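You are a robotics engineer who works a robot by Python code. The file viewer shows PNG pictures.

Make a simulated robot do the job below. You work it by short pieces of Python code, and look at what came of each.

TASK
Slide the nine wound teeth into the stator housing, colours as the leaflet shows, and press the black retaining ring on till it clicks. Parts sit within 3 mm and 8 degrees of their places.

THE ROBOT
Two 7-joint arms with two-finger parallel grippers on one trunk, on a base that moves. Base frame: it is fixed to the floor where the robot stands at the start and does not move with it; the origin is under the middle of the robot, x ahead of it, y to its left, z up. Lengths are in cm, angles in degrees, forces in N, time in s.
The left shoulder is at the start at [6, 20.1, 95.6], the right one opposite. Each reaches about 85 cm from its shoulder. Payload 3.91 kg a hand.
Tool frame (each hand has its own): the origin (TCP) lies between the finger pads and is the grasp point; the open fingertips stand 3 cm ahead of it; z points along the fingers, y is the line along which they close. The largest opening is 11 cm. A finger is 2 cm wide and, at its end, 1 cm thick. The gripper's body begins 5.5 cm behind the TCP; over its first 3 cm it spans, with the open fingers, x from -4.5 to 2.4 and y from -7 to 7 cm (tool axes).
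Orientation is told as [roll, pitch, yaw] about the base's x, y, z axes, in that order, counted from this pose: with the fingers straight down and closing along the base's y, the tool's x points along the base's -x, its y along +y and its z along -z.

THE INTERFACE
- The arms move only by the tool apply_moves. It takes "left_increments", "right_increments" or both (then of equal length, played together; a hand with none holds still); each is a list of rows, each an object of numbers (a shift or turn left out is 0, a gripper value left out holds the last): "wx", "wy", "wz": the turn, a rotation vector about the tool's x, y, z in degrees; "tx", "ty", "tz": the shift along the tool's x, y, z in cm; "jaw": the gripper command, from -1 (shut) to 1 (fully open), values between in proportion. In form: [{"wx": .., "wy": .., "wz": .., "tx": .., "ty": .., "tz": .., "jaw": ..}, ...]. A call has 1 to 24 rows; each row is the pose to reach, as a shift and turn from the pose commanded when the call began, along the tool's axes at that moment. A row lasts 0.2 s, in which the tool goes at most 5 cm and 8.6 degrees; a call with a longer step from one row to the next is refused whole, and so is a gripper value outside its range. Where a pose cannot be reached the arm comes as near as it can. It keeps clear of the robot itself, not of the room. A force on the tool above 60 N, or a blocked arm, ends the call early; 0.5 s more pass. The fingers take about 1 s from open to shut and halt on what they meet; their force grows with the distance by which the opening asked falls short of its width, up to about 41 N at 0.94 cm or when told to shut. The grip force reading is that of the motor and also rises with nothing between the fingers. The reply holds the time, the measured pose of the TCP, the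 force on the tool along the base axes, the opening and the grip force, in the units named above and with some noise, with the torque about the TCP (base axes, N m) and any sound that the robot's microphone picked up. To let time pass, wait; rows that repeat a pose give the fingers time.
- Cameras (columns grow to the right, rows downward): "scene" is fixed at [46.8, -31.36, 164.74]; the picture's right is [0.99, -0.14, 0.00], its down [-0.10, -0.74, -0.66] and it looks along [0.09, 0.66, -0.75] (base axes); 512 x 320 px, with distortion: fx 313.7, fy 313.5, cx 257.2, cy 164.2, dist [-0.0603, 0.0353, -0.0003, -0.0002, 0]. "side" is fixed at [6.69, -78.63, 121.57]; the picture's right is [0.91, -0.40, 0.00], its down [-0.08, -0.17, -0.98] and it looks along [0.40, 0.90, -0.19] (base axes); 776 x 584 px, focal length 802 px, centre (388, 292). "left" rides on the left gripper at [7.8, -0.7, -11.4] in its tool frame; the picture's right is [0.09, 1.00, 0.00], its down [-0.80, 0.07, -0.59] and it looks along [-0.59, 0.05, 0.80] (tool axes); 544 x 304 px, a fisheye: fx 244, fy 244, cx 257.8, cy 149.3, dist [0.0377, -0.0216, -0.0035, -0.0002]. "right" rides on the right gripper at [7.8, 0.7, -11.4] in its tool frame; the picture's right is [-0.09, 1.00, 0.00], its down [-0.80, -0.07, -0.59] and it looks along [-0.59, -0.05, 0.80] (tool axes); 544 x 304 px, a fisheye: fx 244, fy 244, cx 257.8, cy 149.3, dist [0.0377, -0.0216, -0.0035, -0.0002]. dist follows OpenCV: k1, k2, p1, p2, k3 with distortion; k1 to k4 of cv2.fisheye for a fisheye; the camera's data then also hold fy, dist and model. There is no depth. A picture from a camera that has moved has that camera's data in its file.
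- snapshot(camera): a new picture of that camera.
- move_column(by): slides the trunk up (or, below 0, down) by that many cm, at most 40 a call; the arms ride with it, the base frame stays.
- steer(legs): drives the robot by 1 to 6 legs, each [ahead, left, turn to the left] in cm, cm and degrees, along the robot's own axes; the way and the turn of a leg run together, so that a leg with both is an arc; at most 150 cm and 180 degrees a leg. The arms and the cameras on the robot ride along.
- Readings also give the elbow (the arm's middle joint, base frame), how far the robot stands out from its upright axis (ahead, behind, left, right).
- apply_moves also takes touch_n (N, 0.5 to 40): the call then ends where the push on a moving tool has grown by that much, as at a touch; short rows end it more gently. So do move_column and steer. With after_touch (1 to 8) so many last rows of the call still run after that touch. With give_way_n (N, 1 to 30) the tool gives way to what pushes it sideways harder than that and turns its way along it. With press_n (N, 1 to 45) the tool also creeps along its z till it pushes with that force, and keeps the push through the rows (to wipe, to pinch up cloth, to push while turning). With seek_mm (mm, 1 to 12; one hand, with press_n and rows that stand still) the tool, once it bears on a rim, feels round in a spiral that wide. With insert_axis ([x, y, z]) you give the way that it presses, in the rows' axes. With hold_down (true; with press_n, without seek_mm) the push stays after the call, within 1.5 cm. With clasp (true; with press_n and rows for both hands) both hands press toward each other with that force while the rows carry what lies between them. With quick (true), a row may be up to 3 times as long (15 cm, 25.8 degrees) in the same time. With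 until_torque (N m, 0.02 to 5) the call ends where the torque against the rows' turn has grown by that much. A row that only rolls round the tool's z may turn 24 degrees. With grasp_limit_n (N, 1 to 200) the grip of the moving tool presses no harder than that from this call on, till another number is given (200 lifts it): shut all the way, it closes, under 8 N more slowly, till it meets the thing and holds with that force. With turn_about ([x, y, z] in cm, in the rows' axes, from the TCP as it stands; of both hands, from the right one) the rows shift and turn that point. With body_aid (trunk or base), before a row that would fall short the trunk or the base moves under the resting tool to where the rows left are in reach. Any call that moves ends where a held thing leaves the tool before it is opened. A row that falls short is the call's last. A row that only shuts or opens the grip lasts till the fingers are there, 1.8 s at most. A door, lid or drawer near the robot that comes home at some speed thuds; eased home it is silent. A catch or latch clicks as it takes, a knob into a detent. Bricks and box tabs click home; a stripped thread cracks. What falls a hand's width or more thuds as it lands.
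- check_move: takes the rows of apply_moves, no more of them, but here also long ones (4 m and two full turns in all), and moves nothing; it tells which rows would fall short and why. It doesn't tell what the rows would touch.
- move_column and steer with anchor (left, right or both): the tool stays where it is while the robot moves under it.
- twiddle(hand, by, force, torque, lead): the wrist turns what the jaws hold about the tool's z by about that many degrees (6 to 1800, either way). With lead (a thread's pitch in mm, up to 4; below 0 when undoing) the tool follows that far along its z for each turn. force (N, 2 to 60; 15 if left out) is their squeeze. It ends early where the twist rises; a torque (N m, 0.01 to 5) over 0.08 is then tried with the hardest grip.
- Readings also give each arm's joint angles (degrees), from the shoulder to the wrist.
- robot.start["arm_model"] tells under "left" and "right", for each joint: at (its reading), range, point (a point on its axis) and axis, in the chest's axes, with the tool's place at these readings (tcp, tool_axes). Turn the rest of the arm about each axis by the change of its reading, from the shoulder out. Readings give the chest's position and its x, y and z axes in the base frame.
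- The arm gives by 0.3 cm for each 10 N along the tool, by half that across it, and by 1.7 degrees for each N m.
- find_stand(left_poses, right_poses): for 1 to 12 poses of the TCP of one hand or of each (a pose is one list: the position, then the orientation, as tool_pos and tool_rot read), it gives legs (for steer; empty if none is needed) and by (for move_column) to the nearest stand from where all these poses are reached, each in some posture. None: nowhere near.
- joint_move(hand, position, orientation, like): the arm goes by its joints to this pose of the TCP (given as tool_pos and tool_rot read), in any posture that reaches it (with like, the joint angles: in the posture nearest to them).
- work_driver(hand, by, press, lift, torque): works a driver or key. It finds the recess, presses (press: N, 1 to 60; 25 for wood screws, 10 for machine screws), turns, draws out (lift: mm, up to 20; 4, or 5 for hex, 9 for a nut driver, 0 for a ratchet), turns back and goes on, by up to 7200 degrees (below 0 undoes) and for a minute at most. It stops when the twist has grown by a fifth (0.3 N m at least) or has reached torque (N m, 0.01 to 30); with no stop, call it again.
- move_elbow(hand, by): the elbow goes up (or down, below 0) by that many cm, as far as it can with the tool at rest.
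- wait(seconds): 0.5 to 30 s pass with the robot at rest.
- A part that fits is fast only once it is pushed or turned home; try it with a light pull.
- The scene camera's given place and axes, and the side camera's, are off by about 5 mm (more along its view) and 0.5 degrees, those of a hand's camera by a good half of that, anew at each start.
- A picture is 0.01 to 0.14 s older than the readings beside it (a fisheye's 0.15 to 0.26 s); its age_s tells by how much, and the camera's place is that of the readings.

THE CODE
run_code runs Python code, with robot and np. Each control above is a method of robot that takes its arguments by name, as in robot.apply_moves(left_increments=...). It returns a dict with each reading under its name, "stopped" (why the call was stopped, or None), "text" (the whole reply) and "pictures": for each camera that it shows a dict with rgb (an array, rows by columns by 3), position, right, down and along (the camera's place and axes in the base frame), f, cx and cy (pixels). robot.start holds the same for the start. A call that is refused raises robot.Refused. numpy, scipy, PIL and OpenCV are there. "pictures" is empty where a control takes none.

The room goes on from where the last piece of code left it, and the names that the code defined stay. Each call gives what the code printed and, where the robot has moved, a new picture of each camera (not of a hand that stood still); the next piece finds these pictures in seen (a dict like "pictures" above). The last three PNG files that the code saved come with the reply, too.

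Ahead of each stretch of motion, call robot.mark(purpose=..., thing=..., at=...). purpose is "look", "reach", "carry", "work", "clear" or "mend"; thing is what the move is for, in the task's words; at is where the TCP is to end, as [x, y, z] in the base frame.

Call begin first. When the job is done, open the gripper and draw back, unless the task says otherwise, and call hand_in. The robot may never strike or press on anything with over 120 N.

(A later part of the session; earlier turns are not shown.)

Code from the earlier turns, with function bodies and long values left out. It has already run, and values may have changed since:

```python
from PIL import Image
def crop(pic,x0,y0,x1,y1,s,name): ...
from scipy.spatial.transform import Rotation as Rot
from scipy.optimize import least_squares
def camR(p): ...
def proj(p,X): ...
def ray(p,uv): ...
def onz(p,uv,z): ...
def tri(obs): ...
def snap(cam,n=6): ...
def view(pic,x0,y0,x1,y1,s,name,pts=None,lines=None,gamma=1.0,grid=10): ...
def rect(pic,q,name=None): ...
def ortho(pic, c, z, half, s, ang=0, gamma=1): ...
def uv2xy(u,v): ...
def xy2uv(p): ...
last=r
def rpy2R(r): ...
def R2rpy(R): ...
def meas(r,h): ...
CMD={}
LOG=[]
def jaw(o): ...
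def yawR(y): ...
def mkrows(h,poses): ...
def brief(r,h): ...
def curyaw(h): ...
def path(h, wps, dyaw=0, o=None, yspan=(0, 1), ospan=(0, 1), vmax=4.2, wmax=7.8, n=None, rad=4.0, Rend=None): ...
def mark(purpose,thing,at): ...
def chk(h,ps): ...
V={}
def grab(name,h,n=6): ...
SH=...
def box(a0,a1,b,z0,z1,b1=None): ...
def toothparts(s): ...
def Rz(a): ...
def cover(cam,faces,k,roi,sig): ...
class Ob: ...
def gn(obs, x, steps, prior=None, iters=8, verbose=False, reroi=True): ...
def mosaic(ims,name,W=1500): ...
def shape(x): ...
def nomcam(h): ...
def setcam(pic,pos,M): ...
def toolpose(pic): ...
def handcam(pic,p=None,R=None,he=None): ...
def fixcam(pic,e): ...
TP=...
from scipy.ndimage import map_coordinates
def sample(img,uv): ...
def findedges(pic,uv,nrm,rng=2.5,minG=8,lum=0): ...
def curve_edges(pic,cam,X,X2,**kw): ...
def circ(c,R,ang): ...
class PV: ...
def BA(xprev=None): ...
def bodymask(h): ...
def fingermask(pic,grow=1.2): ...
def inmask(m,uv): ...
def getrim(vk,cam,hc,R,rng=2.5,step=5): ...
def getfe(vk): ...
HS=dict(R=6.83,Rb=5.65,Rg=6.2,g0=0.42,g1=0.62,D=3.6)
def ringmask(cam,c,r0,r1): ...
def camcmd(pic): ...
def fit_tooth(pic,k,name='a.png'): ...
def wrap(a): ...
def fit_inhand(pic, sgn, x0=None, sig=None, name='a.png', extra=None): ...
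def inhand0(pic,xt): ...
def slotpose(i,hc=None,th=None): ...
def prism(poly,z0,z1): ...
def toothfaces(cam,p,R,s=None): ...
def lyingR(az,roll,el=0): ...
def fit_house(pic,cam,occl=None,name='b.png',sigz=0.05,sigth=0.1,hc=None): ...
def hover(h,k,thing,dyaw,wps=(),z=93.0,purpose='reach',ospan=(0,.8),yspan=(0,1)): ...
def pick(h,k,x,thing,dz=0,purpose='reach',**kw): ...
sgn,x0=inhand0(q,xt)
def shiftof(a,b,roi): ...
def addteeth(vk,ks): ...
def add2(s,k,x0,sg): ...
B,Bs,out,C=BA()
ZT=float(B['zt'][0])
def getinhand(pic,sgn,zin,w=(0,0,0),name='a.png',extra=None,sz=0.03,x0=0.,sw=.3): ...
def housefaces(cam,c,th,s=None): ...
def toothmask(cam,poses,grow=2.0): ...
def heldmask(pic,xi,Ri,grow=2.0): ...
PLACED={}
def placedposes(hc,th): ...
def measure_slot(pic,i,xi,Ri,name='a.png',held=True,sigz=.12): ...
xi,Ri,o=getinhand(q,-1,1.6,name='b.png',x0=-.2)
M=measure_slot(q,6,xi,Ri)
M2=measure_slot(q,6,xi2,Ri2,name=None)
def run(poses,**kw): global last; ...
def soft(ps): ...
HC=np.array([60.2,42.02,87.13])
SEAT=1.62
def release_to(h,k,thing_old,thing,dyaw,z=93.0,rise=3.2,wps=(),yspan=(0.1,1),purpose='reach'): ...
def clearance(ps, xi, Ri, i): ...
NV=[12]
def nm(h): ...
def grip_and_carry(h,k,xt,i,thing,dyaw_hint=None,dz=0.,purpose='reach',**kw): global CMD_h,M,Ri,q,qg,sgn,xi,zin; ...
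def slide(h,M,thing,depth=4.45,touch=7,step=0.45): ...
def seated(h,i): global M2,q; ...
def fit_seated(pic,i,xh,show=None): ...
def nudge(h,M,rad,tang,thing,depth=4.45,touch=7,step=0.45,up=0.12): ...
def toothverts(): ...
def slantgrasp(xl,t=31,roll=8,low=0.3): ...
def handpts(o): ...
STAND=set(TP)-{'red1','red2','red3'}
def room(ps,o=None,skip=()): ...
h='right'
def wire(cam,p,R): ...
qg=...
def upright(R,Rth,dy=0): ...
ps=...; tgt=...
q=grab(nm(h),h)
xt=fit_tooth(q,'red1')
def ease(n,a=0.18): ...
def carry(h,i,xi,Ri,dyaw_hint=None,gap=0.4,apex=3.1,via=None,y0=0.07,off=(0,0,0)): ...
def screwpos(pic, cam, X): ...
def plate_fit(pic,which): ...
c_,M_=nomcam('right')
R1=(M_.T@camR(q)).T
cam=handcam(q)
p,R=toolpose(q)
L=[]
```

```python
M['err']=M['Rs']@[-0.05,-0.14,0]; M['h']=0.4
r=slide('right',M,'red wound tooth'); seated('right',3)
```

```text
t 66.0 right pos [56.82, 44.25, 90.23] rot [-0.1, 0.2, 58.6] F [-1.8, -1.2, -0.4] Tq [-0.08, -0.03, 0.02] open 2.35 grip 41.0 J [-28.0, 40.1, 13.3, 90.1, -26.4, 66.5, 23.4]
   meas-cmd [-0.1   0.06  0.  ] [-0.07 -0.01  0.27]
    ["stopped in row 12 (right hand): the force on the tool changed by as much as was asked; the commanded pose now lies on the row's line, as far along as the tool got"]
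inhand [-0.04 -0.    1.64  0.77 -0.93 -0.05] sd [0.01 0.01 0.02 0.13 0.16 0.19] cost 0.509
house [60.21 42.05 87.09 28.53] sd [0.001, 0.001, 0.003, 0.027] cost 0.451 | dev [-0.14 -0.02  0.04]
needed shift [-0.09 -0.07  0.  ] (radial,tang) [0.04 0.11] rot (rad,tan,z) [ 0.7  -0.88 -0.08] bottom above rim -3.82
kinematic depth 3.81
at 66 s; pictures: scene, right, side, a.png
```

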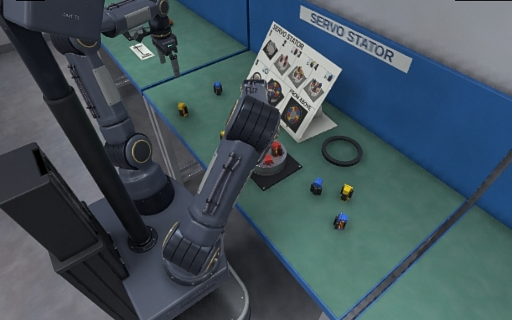

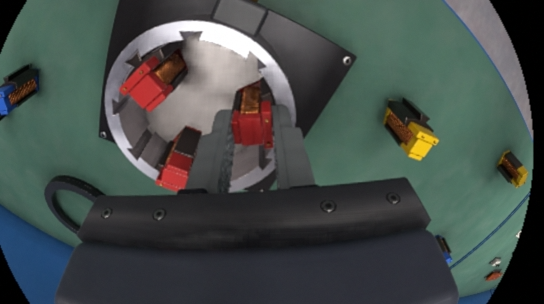

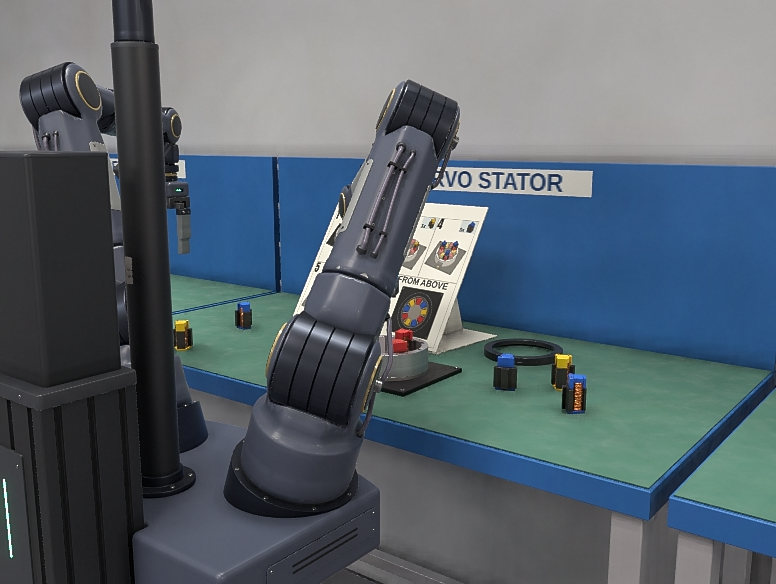

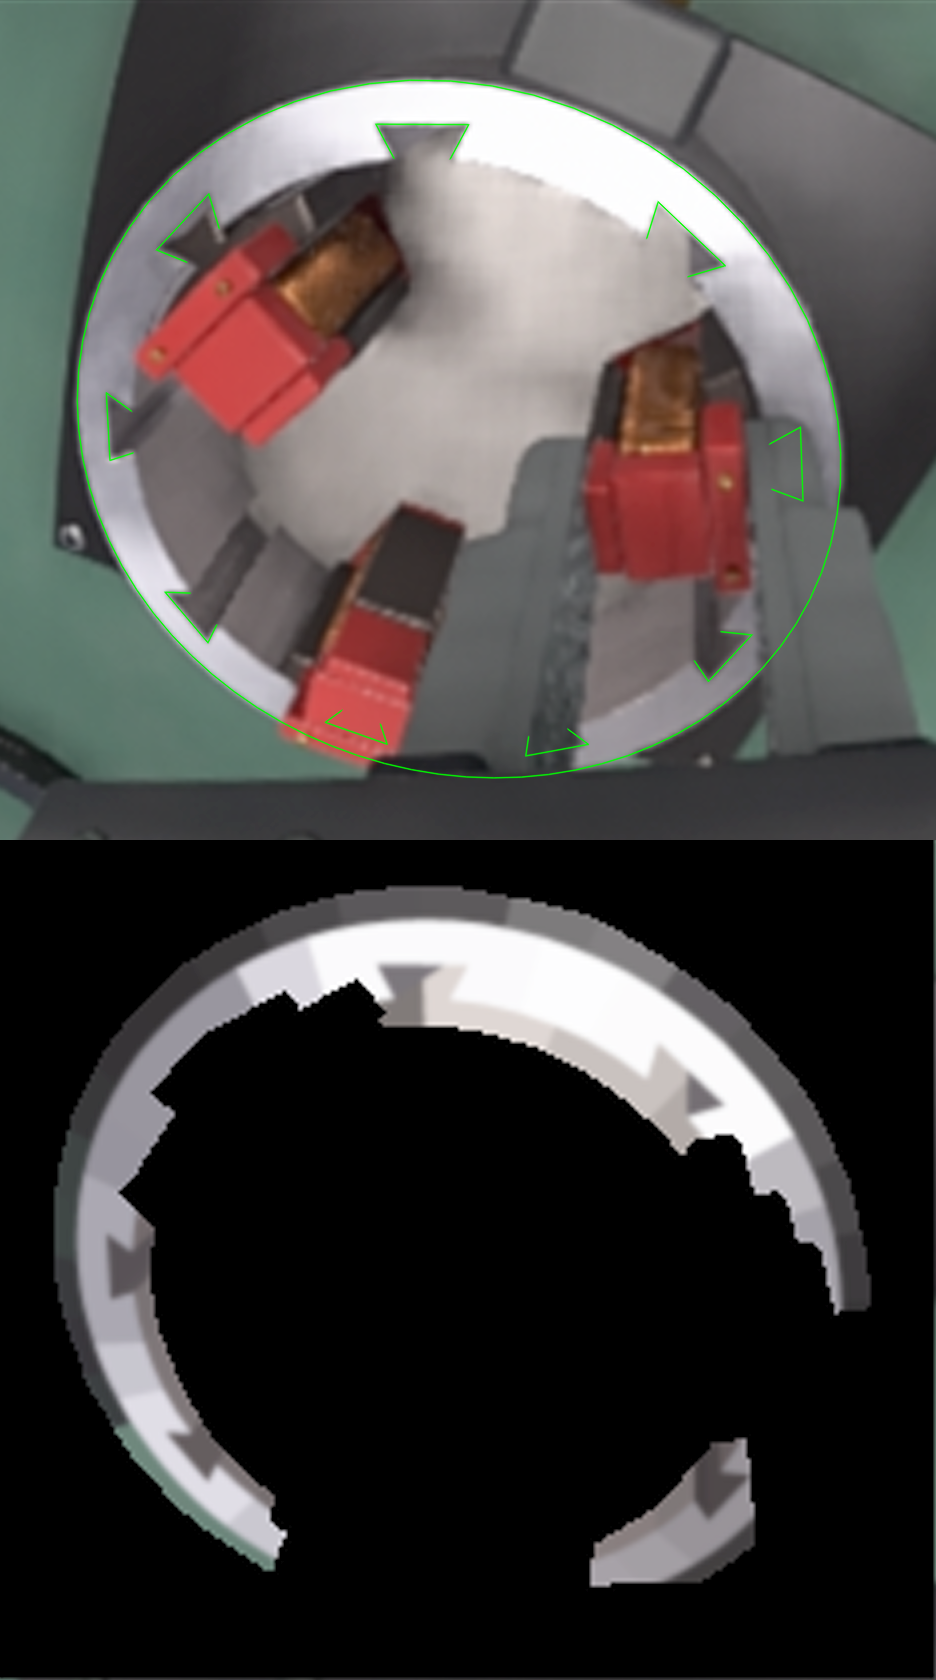

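```python
PLACED[3]='red1'
def approach(h,k,dyaw,first=(),z=91.8,yspan=(0.08,.92),ospan=(.12,.6),top=95.0):
    tgt=np.array([TP[k][0],TP[k][1],z]); Rt=yawR(curyaw(h)+dyaw)
    ps=path(h,list(first)+[np.r_[tgt[:2],top],tgt+[0,0,.3]],dyaw=dyaw,o=4.4,ospan=ospan,yspan=yspan,rad=4,wmax=8.4)
    ps+=[(tgt+[0,0,.04],Rt,4.4),(tgt,Rt,4.4)]
    return ps,tgt
def release_to(h,k,thing_old,thing,dyaw):
    global q,xt
    c=CMD[h]; p0=c['p'].copy()
    ps,tgt=approach(h,k,dyaw,first=[np.r_[p0[:2],95.0]]); ps=[(p,R,3.3 if (o is None or p[2]<92.5 and j<5) else max(o,3.3)) for j,(p,R,o) in enumerate(ps)]
    print(len(ps),chk(h,ps[:24]),room(ps[3:],4.4,skip=(k,)))
    if len(ps)>24: print('too long'); return
    mark('clear',thing_old,p0+[0,0,4]); r=run({h:[(p0,c['R'],3.3)]})
    if r[h+'_opening']<2.9: print('not open'); return
    mark('reach',thing,tgt); r=run({h:ps}); q=grab(nm(h),h); xt=fit_tooth(q,k)
CMD['right']['o']=3.3
release_to('right','yel1','red wound tooth','yellow wound tooth',TP['yel1'][2]+90-curyaw('right'))
```

```text
16 every row is in reach {'house': 3.1}
t 66.7 right pos [56.86, 44.24, 90.2] rot [-0.1, 0.3, 58.6] F [-0.4, -1.2, 0.6] Tq [0.03, -0.01, 0.02] open 3.33 grip 0.1 J [-28.1, 40.3, 13.3, 89.8, -26.3, 66.7, 23.3]
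   meas-cmd [-0.06  0.05 -0.03] [-0.16  0.04  0.27]
    {'left_mean force': [0.07, 0.03, -0.24], 'right_mean force': [-0.72, -0.54, -0.3]}
t 70.2 right pos [82.37, 22.9, 91.79] rot [0.0, 0.2, 138.5] F [0.0, -0.3, -0.7] Tq [-0.03, -0.01, 0.01] open 4.33 grip 0.1 J [14.4, 35.4, 21.9, 74.2, -33.7, 76.3, -96.7]
   meas-cmd [-0.01 -0.16 -0.01] [-0.13 -0.15 -0.03]
tooth yel1 [82.39 23.16 87.27 48.63] prior [82.38 23.06 48.53] cost 0.337 tool meas-cmd [ 0.01 -0.14  0.  ]
at 70 s; pictures: scene, right, side, a.png
```

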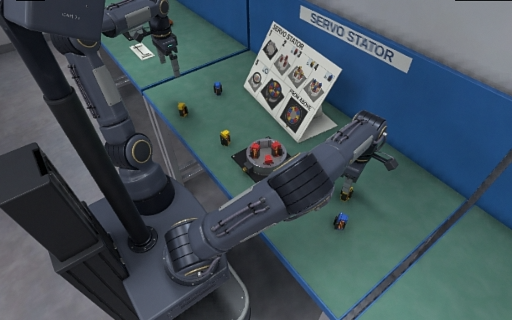

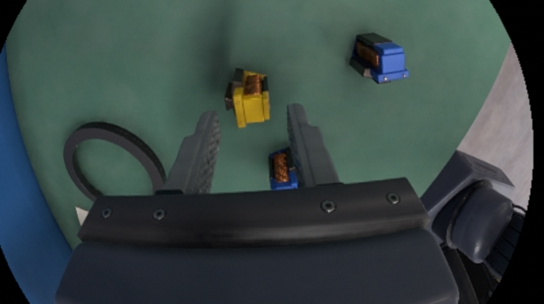

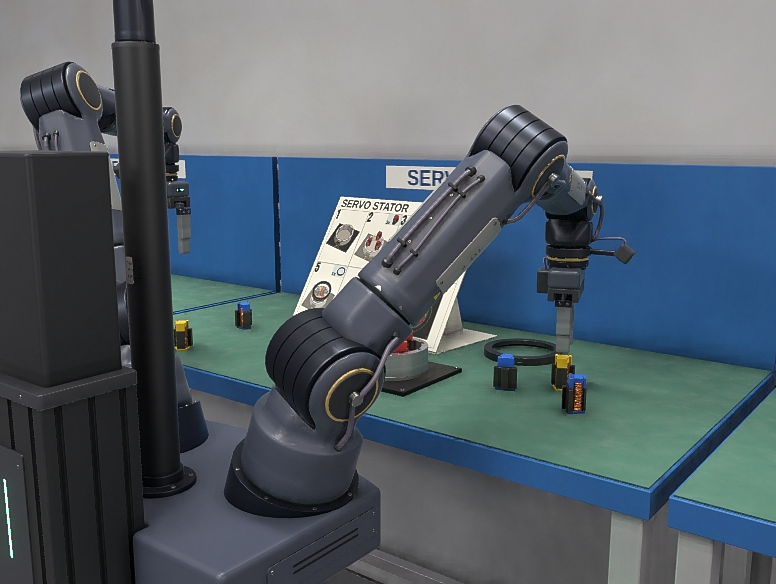

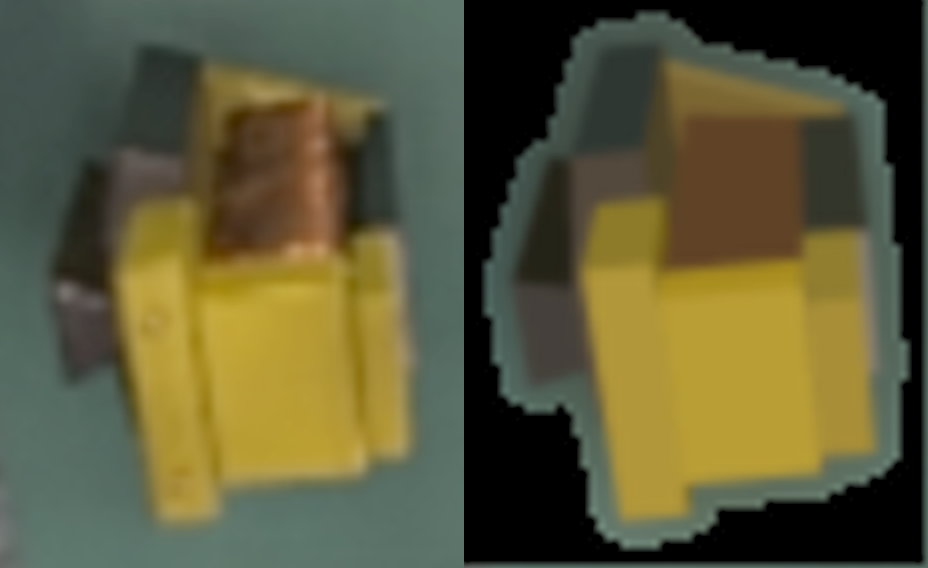

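```python
def clearance(ps,xi,Ri,i):
    P=[(CMD_h['p'],CMD_h['R'])]+[(p,R) for p,R,o in ps]; worst=9
    for (p0,Ra),(p1,Rb) in zip(P[:-1],P[1:]):
        for t in np.linspace(0,1,6):
            p=p0+(p1-p0)*t; top=p+Rb@xi[:3]; zb=top[2]-SH['H']; d=np.linalg.norm(top[:2]-HC[:2]); tg=slotpose(i)[0]; off=np.linalg.norm(top[:2]-tg[:2])
            if d<9.5 and off>0.3: worst=min(worst,zb-(HC[2]+SEAT+.15))
            for k in STAND:
                if np.linalg.norm(top[:2]-TP[k][:2])<4.8: worst=min(worst,zb-ZT)
    return worst
def grip_and_carry(h,k,xt,i,thing,dyaw_hint=None,dz=0.,purpose='reach',**kw):
    global sgn,xi,Ri,M,q,CMD_h,zin,qg
    nb=((i-1)%9 in PLACED,(i+1)%9 in PLACED); bias=0.12*(int(nb[0])-int(nb[1]))
    xa=xt.copy(); xa[:3]+=Rz(xt[3])@[0,bias,0]-0.05*CMD[h]['R'][:,0]
    r=pick(h,k,xa,thing,dz=dz,purpose=purpose); STAND.discard(k)
    if r['stopped'] or not 2.15<r[h+'_opening']<2.5: print('grip not as expected'); return
    qg=q=grab(nm(h),h); sgn,x0=inhand0(q,xt); zin=0.7*toolpose(q)[0][2]+0.3*CMD[h]['p'][2]-ZT
    xi,Ri,o=getinhand(q,sgn,zin,w=x0[3:],name='c.png',sz=.02)
    fo=-(Ri.T@xi[:3])[1]; print('fingers off the tooth centre, anticlockwise:',round(fo,2))
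    if abs(xi[0])>0.5 or abs(xi[1])>.15 or (nb[0] and fo<-0.16) or (nb[1] and fo>0.16): print('tooth off centre'); return
    carry_and_measure(h,i,thing,dyaw_hint,**kw)
def carry_and_measure(h,i,thing,dyaw_hint=None,**kw):
    global xi,Ri,M,q,CMD_h
    ps,tgt=carry(h,i,xi,Ri,dyaw_hint,**kw); CMD_h=CMD[h]; cl=clearance(ps,xi,Ri,i); print('clearance',round(cl,2))
    if cl<0.3 or len(ps)>24: print('path too low or long'); return
    mark('carry',thing,tgt); r=run({h:ps})
    if r['stopped']: return
    q=grab(nm(h),h)
    xj,Rj,o=fit_inhand(q,sgn,xi,sig=[.05,.03,.01,.1,.2,.2],name=None)
    xi=(xi+xj)/2; Ri=Rot.from_matrix([Ri,Rj]).mean().as_matrix()
    M=measure_slot(q,i,xi,Ri); closeup(q,i,M)
def closeup(q,i,M):
    cam=handcam(q); p,R=toolpose(q); x=M['x']; a0=np.sqrt(HS['Rb']**2-HS['g0']**2)
    L=[proj(cam,x[:3]+np.array([[a0,-HS['g0'],0],[HS['Rg'],-HS['g1'],0],[HS['Rg'],HS['g1'],0],[a0,HS['g0'],0]])@Rz(x[3]+40*i).T)]
    u=int(proj(cam,p+R@(xi[:3]+Ri@[0.3,0,-4]))[0,0]); roi=(u-35,62,u+35,155)
    Image.fromarray(np.hstack([view(q,*roi,10,None,gamma=.7),view(q,*roi,10,None,gamma=.7,lines=L+wire(cam,p+R@xi[:3],R@Ri))])).save('b.png')
grip_and_carry('right','yel1',xt,7,'yellow wound tooth',dyaw_hint=-100)
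```

```text
t 71.9 right pos [82.21, 23.22, 89.01] rot [0.1, 0.1, 138.6] F [-0.5, 1.1, -0.5] Tq [-0.02, -0.02, 0.04] open 2.35 grip 41.6 J [14.9, 37.3, 21.1, 76.6, -34.6, 72.4, -95.7]
   meas-cmd [-0.05 -0.05  0.05] [-0.14 -0.01 -0.03]
inhand [ 0.15  0.03  1.64  0.12 -0.2   0.2 ] sd [0.01 0.01 0.02 0.15 0.17 0.22] cost 0.435
fingers off the tooth centre, anticlockwise: 0.16
rows 20 dyaw -99.9 target [62.82 38.97 94.53] every row is in reach
clearance 0.73
t 76.0 right pos [62.84, 38.86, 94.56] rot [-0.2, -0.1, 38.8] F [-0.1, -0.4, -2.2] Tq [0.01, -0.02, -0.03] open 2.35 grip 41.0 J [-22.2, 32.2, 10.3, 88.7, -23.9, 72.0, 31.1]
   meas-cmd [ 0.02 -0.11  0.03] [-0.09 -0.2   0.08]
inhand [ 0.15  0.02  1.65  0.17 -0.28  0.23] sd [0.01 0.   0.01 0.08 0.12 0.15] cost 0.529
house [60.33 42.04 87.07 28.42] sd [0.002, 0.002, 0.005, 0.033] cost 0.33 | dev [ 0.06 -0.06  0.04]
needed shift [0.01 0.09 0.  ] (radial,tang) [-0.06  0.06] rot (rad,tan,z) [-0.33  0.29 -0.21] bottom above rim 0.5
at 76 s; pictures: scene, right, side, c.png, a.png, b.png
```

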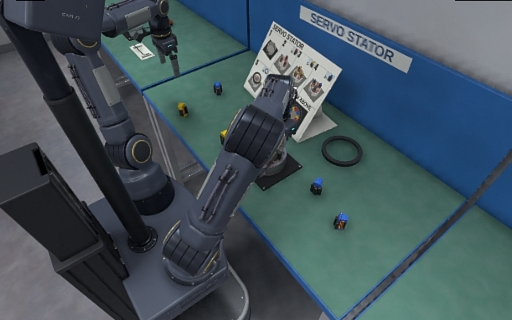

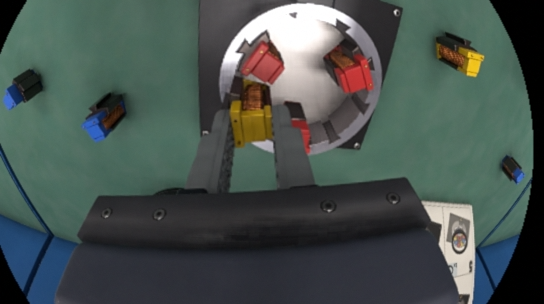

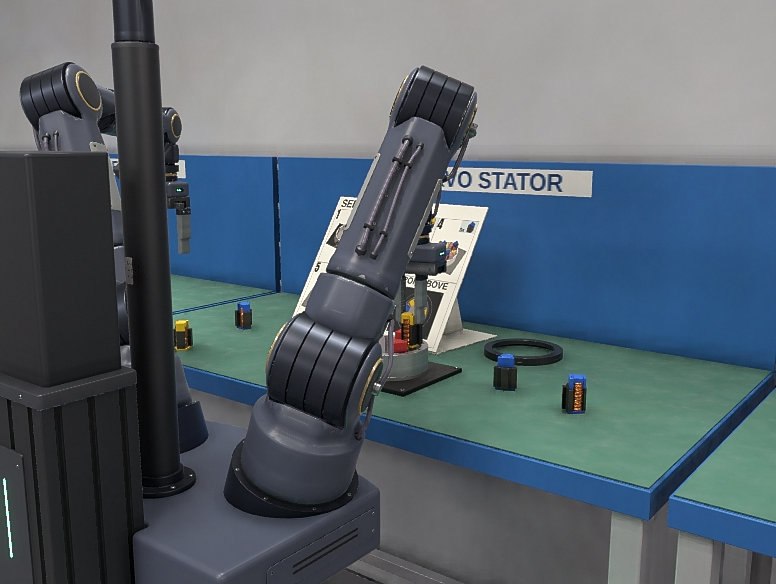

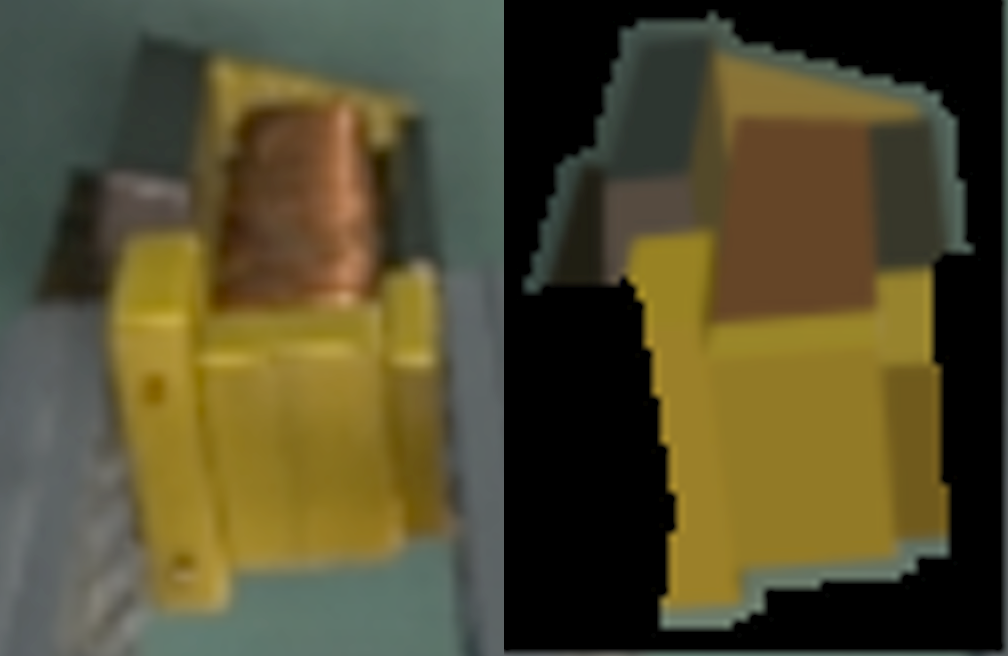

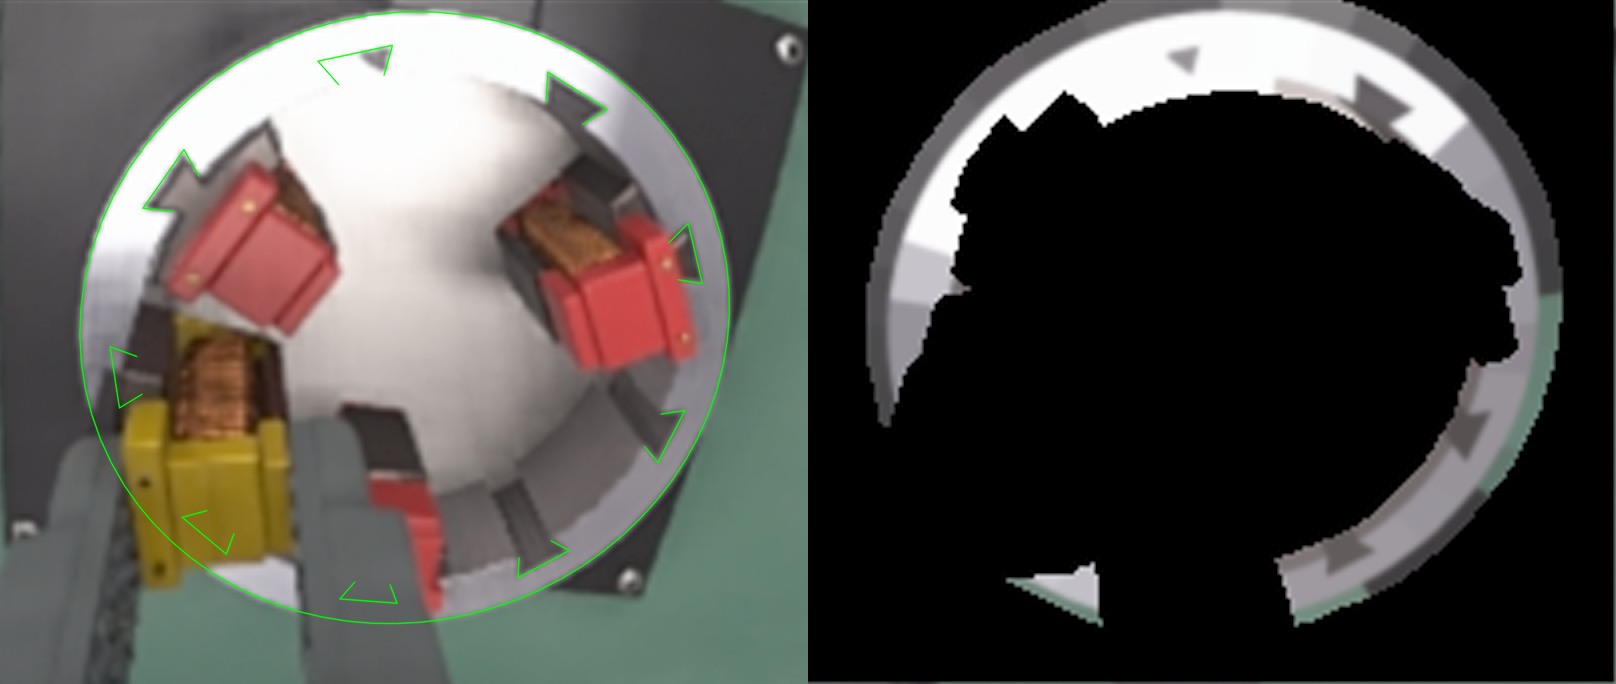

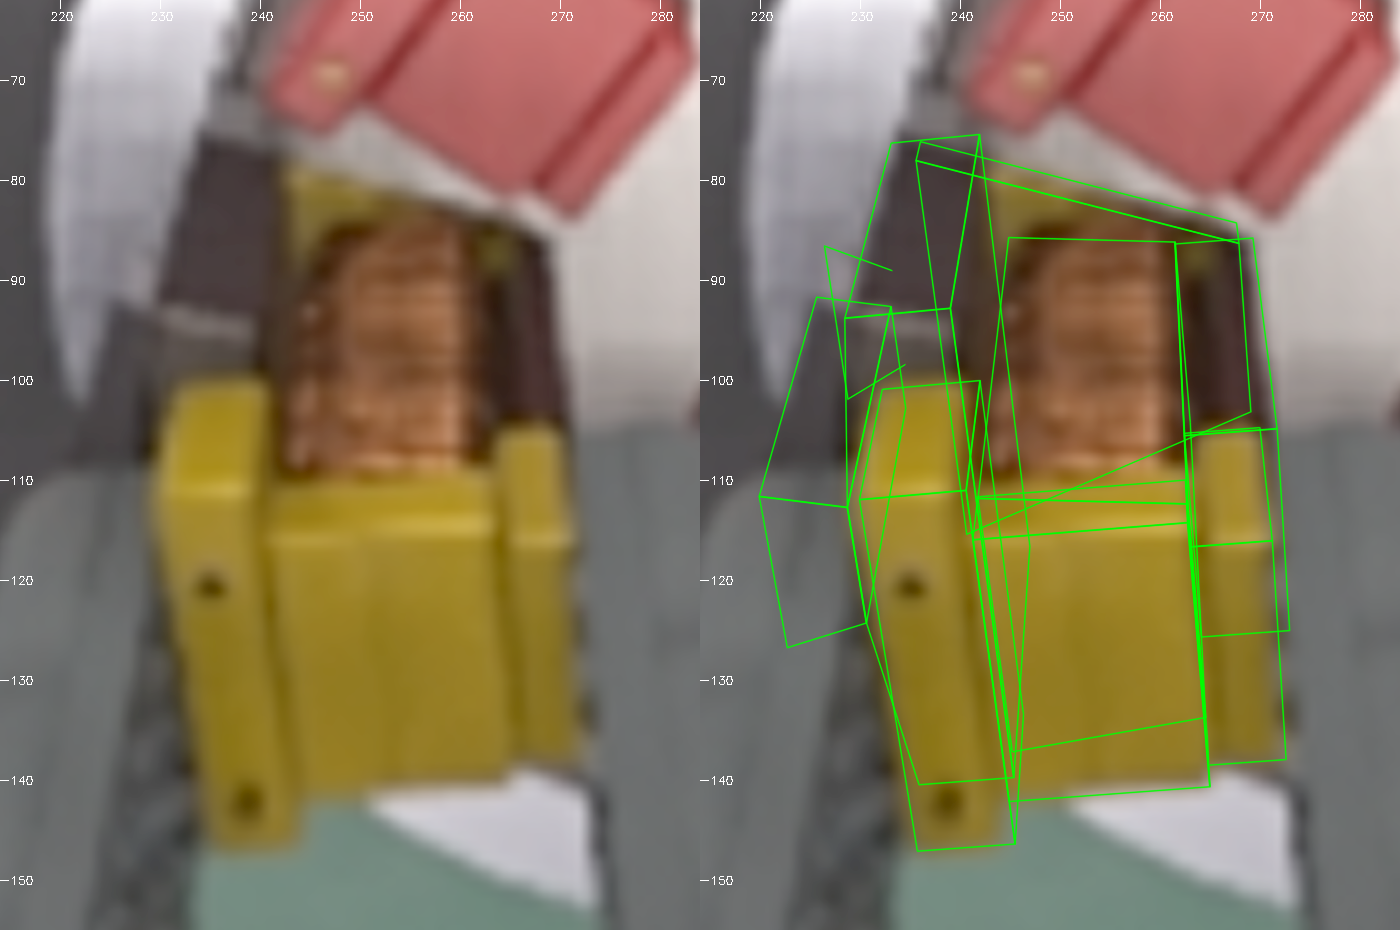

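```python
def do_slide(h,i,k,thing,gain=0.7):
    M['err']=M['err']*gain; M['rot']=M['rot']*.7; M['h']=max(0.3,M['h']-.1)
    r=slide(h,M,thing); seated(h,i)
    ok=r['stopped'] is not None and -M2['h']>3.62
    if ok: PLACED[i]=k; CMD[h]['o']=3.3
    print('SEATED' if ok else 'NOT SEATED'); return ok
if do_slide('right',7,'yel1','yellow wound tooth'):
    release_to('right','blue2','yellow wound tooth','blue wound tooth',wrap(TP['blue2'][2]-90-curyaw('right')))
    xt_blue2=xt.copy()
```

```text
t 79.1 right pos [62.8, 39.07, 90.28] rot [0.2, 0.4, 38.4] F [-1.1, 0.5, -0.5] Tq [0.0, 0.01, 0.0] open 2.35 grip 40.9 J [-21.1, 35.2, 9.1, 92.1, -24.7, 65.6, 32.1]
   meas-cmd [-0.07  0.04  0.  ] [-0.11  0.13 -0.17]
    ["stopped in row 12 (right hand): the force on the tool changed by as much as was asked; the commanded pose now lies on the row's line, as far along as the tool got"]
inhand [ 0.24 -0.01  1.65  0.4  -3.7   0.1 ] sd [0.01 0.01 0.02 0.18 0.21 0.24] cost 0.704
house [60.24 42.08 87.06 28.45] sd [0.001, 0.001, 0.003, 0.025] cost 0.302 | dev [ 0.03 -0.01  0.05]
needed shift [-0.23 -0.07  0.  ] (radial,tang) [-0.09 -0.22] rot (rad,tan,z) [-3.3   0.23  0.13] bottom above rim -3.72
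kinematic depth 3.8
SEATED
13 every row is in reach {}
t 79.8 right pos [62.78, 39.11, 90.26] rot [0.1, 0.4, 38.4] F [0.1, 0.5, -0.2] Tq [-0.03, 0.02, -0.01] open 3.35 grip 0.2 J [-21.1, 35.3, 9.1, 92.0, -24.7, 65.7, 32.1]
   meas-cmd [-0.09  0.08 -0.02] [-0.19  0.07 -0.17]
    {'left_mean force': [0.0, 0.14, -0.17], 'right_mean force': [-0.13, 0.07, -0.35]}
t 82.7 right pos [77.84, 13.18, 91.99] rot [0.0, -0.1, 56.8] F [-0.3, 0.5, -0.6] Tq [-0.04, -0.01, 0.0] open 4.33 grip 0.1 J [11.7, 19.6, 2.5, 91.5, -22.4, 67.0, -29.2]
   meas-cmd [-0.01 -0.17  0.19] [ 0.08 -0.05 -0.09]
tooth blue2 [ 77.91  13.41  87.29 147.37] prior [ 77.85  13.35 146.89] cost 0.238 tool meas-cmd [ 0.01 -0.13  0.13]
at 83 s; pictures: scene, right, side, a.png
```

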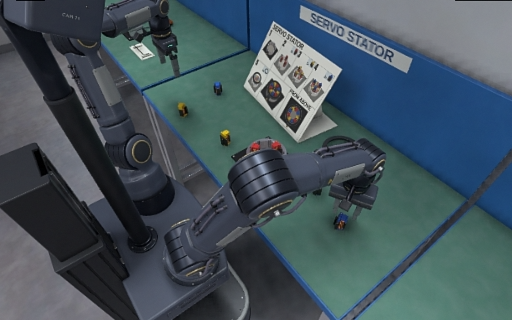

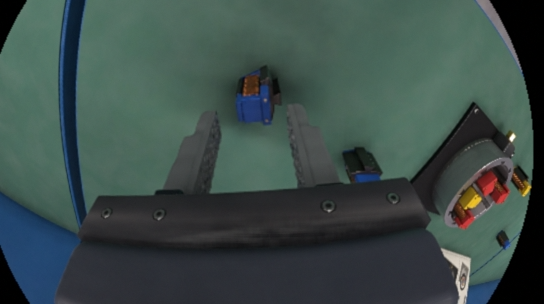

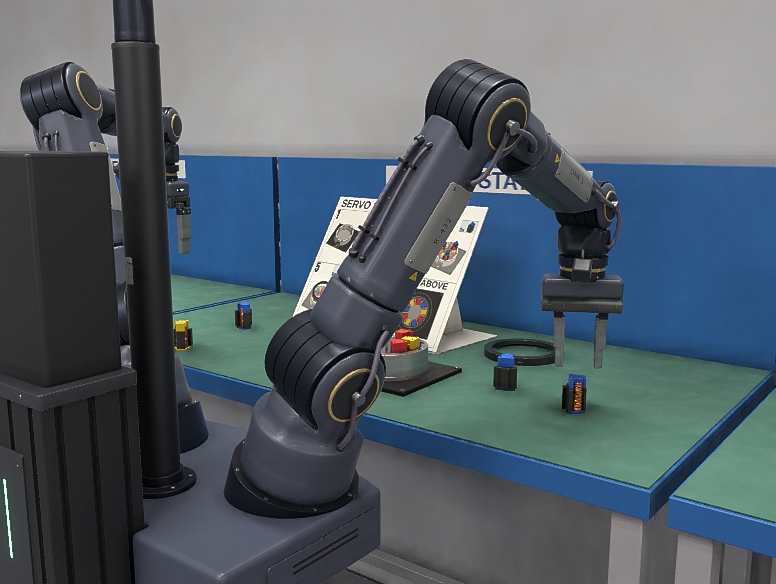

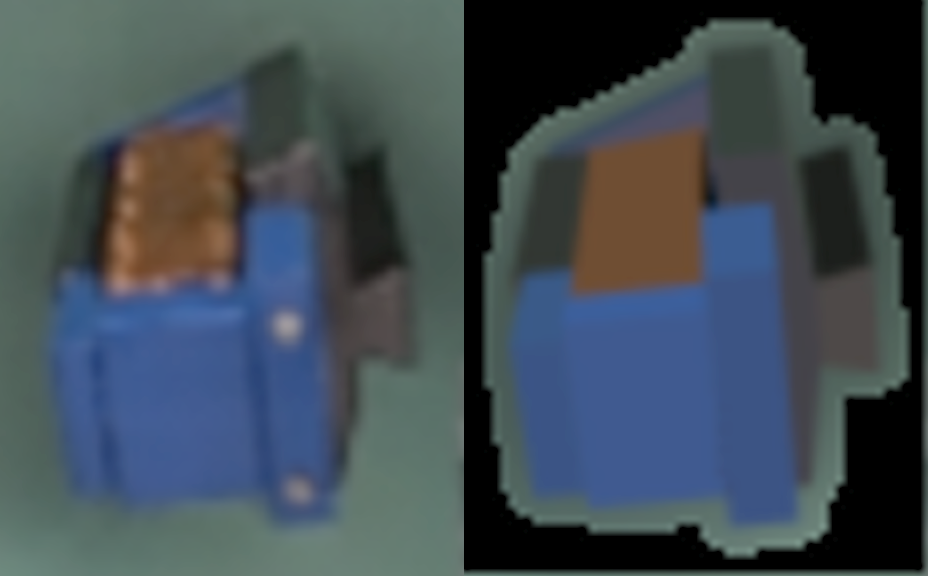

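```python
import re
Ls=np.array([[float(v) for v in re.search(r'left_tool_pos: \[(.*?)\]',t).group(1).split(',')]+[float(v) for v in re.search(r'left_tool_rot: \[(.*?)\]',t).group(1).split(',')] for t,_ in LOG]); print(Ls.mean(0),Ls.std(0),Ls[-8:].mean(0))
h='left'; CMD[h]['p']=Ls[-15:,:3].mean(0); CMD[h]['R']=rpy2R(Ls[-15:,3:].mean(0))
q=grab('l2',h); print(toolpose(q)[0])
ps,tgt=approach(h,'yel3',TP['yel3'][2]-90-curyaw(h),yspan=(0,.92),ospan=(0,.7),top=95.5); print(len(ps),chk(h,ps))
mark('reach','yellow wound tooth',tgt); r=run({h:ps}); q=grab(nm(h),h); xt=fit_tooth(q,'yel3'); vh=h[0]+str(NV[0])
```

```text
[ 29.11  77.89 103.43  -0.05   0.1   28.7 ] [0.04 0.09 0.06 0.05 0.   0.  ] [ 29.12  77.93 103.4   -0.06   0.1   28.7 ]
[ 29.17  77.87 103.31]
10 every row is in reach
t 85.5 left pos [30.7, 72.81, 91.88] rot [0.0, 0.1, -18.9] F [0.1, 0.6, 0.0] Tq [0.01, -0.02, 0.02] open 4.43 grip 0.1 J [27.5, 2.0, 0.4, 108.1, -20.4, 62.0, -66.2]
   meas-cmd [-0.1  -0.06  0.08] [ 0.03  0.09 -0.1 ]
tooth yel3 [30.8  72.91 87.28 71.93] prior [30.8  72.87 71.2 ] cost 0.431 tool meas-cmd [-0.09 -0.1   0.04]
at 86 s; pictures: scene, left, side, a.png
```

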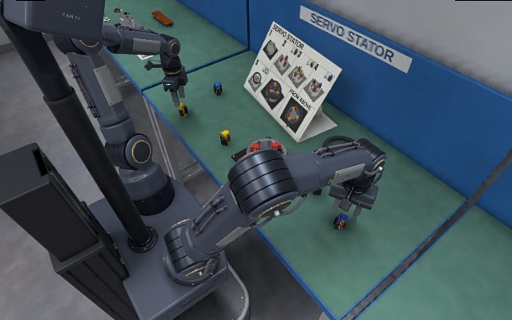

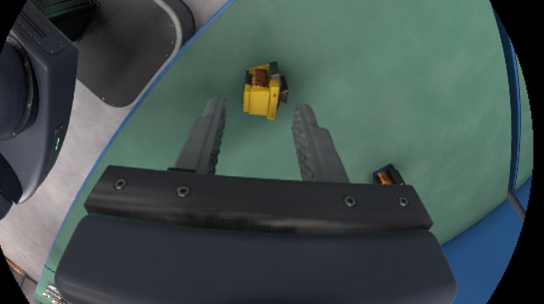

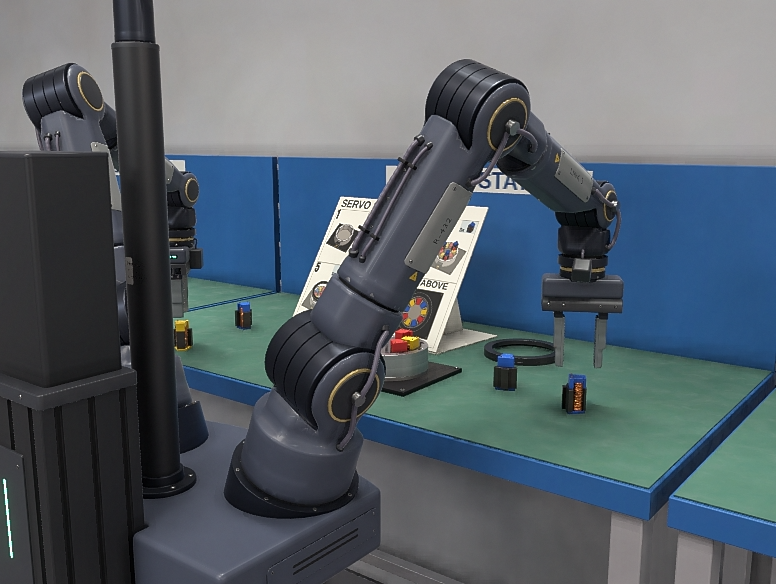

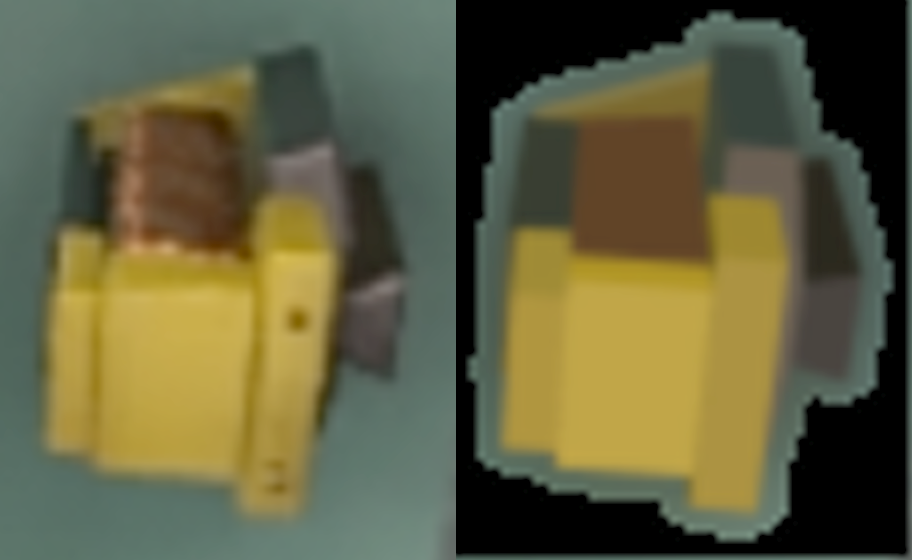

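```python
grip_and_carry('left','yel3',xt,1,'yellow wound tooth',dyaw_hint=0,dz=-0.02)
```

```text
t 87.3 left pos [30.63, 72.93, 88.98] rot [0.1, -0.1, -18.4] F [1.3, -0.5, 1.4] Tq [0.05, -0.04, 0.02] open 2.34 grip 41.1 J [28.5, 4.6, -0.7, 110.3, -20.8, 56.6, -65.9]
   meas-cmd [-0.1  -0.    0.04] [ 0.06 -0.13 -0.33]
inhand [-0.08 -0.05  1.69 -0.08 -0.49 -0.02] sd [0.01 0.01 0.02 0.15 0.16 0.23] cost 0.517
fingers off the tooth centre, anticlockwise: 0.06
rows 18 dyaw -3.4 target [61.61 45.81 94.58] every row is in reach
clearance 0.38
t 91.2 left pos [61.59, 45.48, 94.51] rot [-0.1, -0.1, -21.7] F [0.6, -0.3, -1.5] Tq [-0.01, 0.0, -0.04] open 2.34 grip 41.4 J [-14.7, 37.7, 22.8, 82.8, -31.0, 76.4, -4.4]
   meas-cmd [-0.02 -0.33 -0.07] [-0.13 -0.06 -0.2 ]
inhand [-0.09 -0.04  1.69 -0.02 -0.49 -0.05] sd [0.01 0.01 0.01 0.08 0.13 0.16] cost 0.687
house [60.28 41.86 86.96 28.53] sd [0.001, 0.001, 0.004, 0.028] cost 0.265 | dev [-0.03 -0.36 -0.06]
needed shift [0.05 0.23 0.  ] (radial,tang) [0.23 0.04] rot (rad,tan,z) [ 0.55 -0.07  0.26] bottom above rim 0.51
at 91 s; pictures: scene, left, side, c.png, a.png, b.png
```

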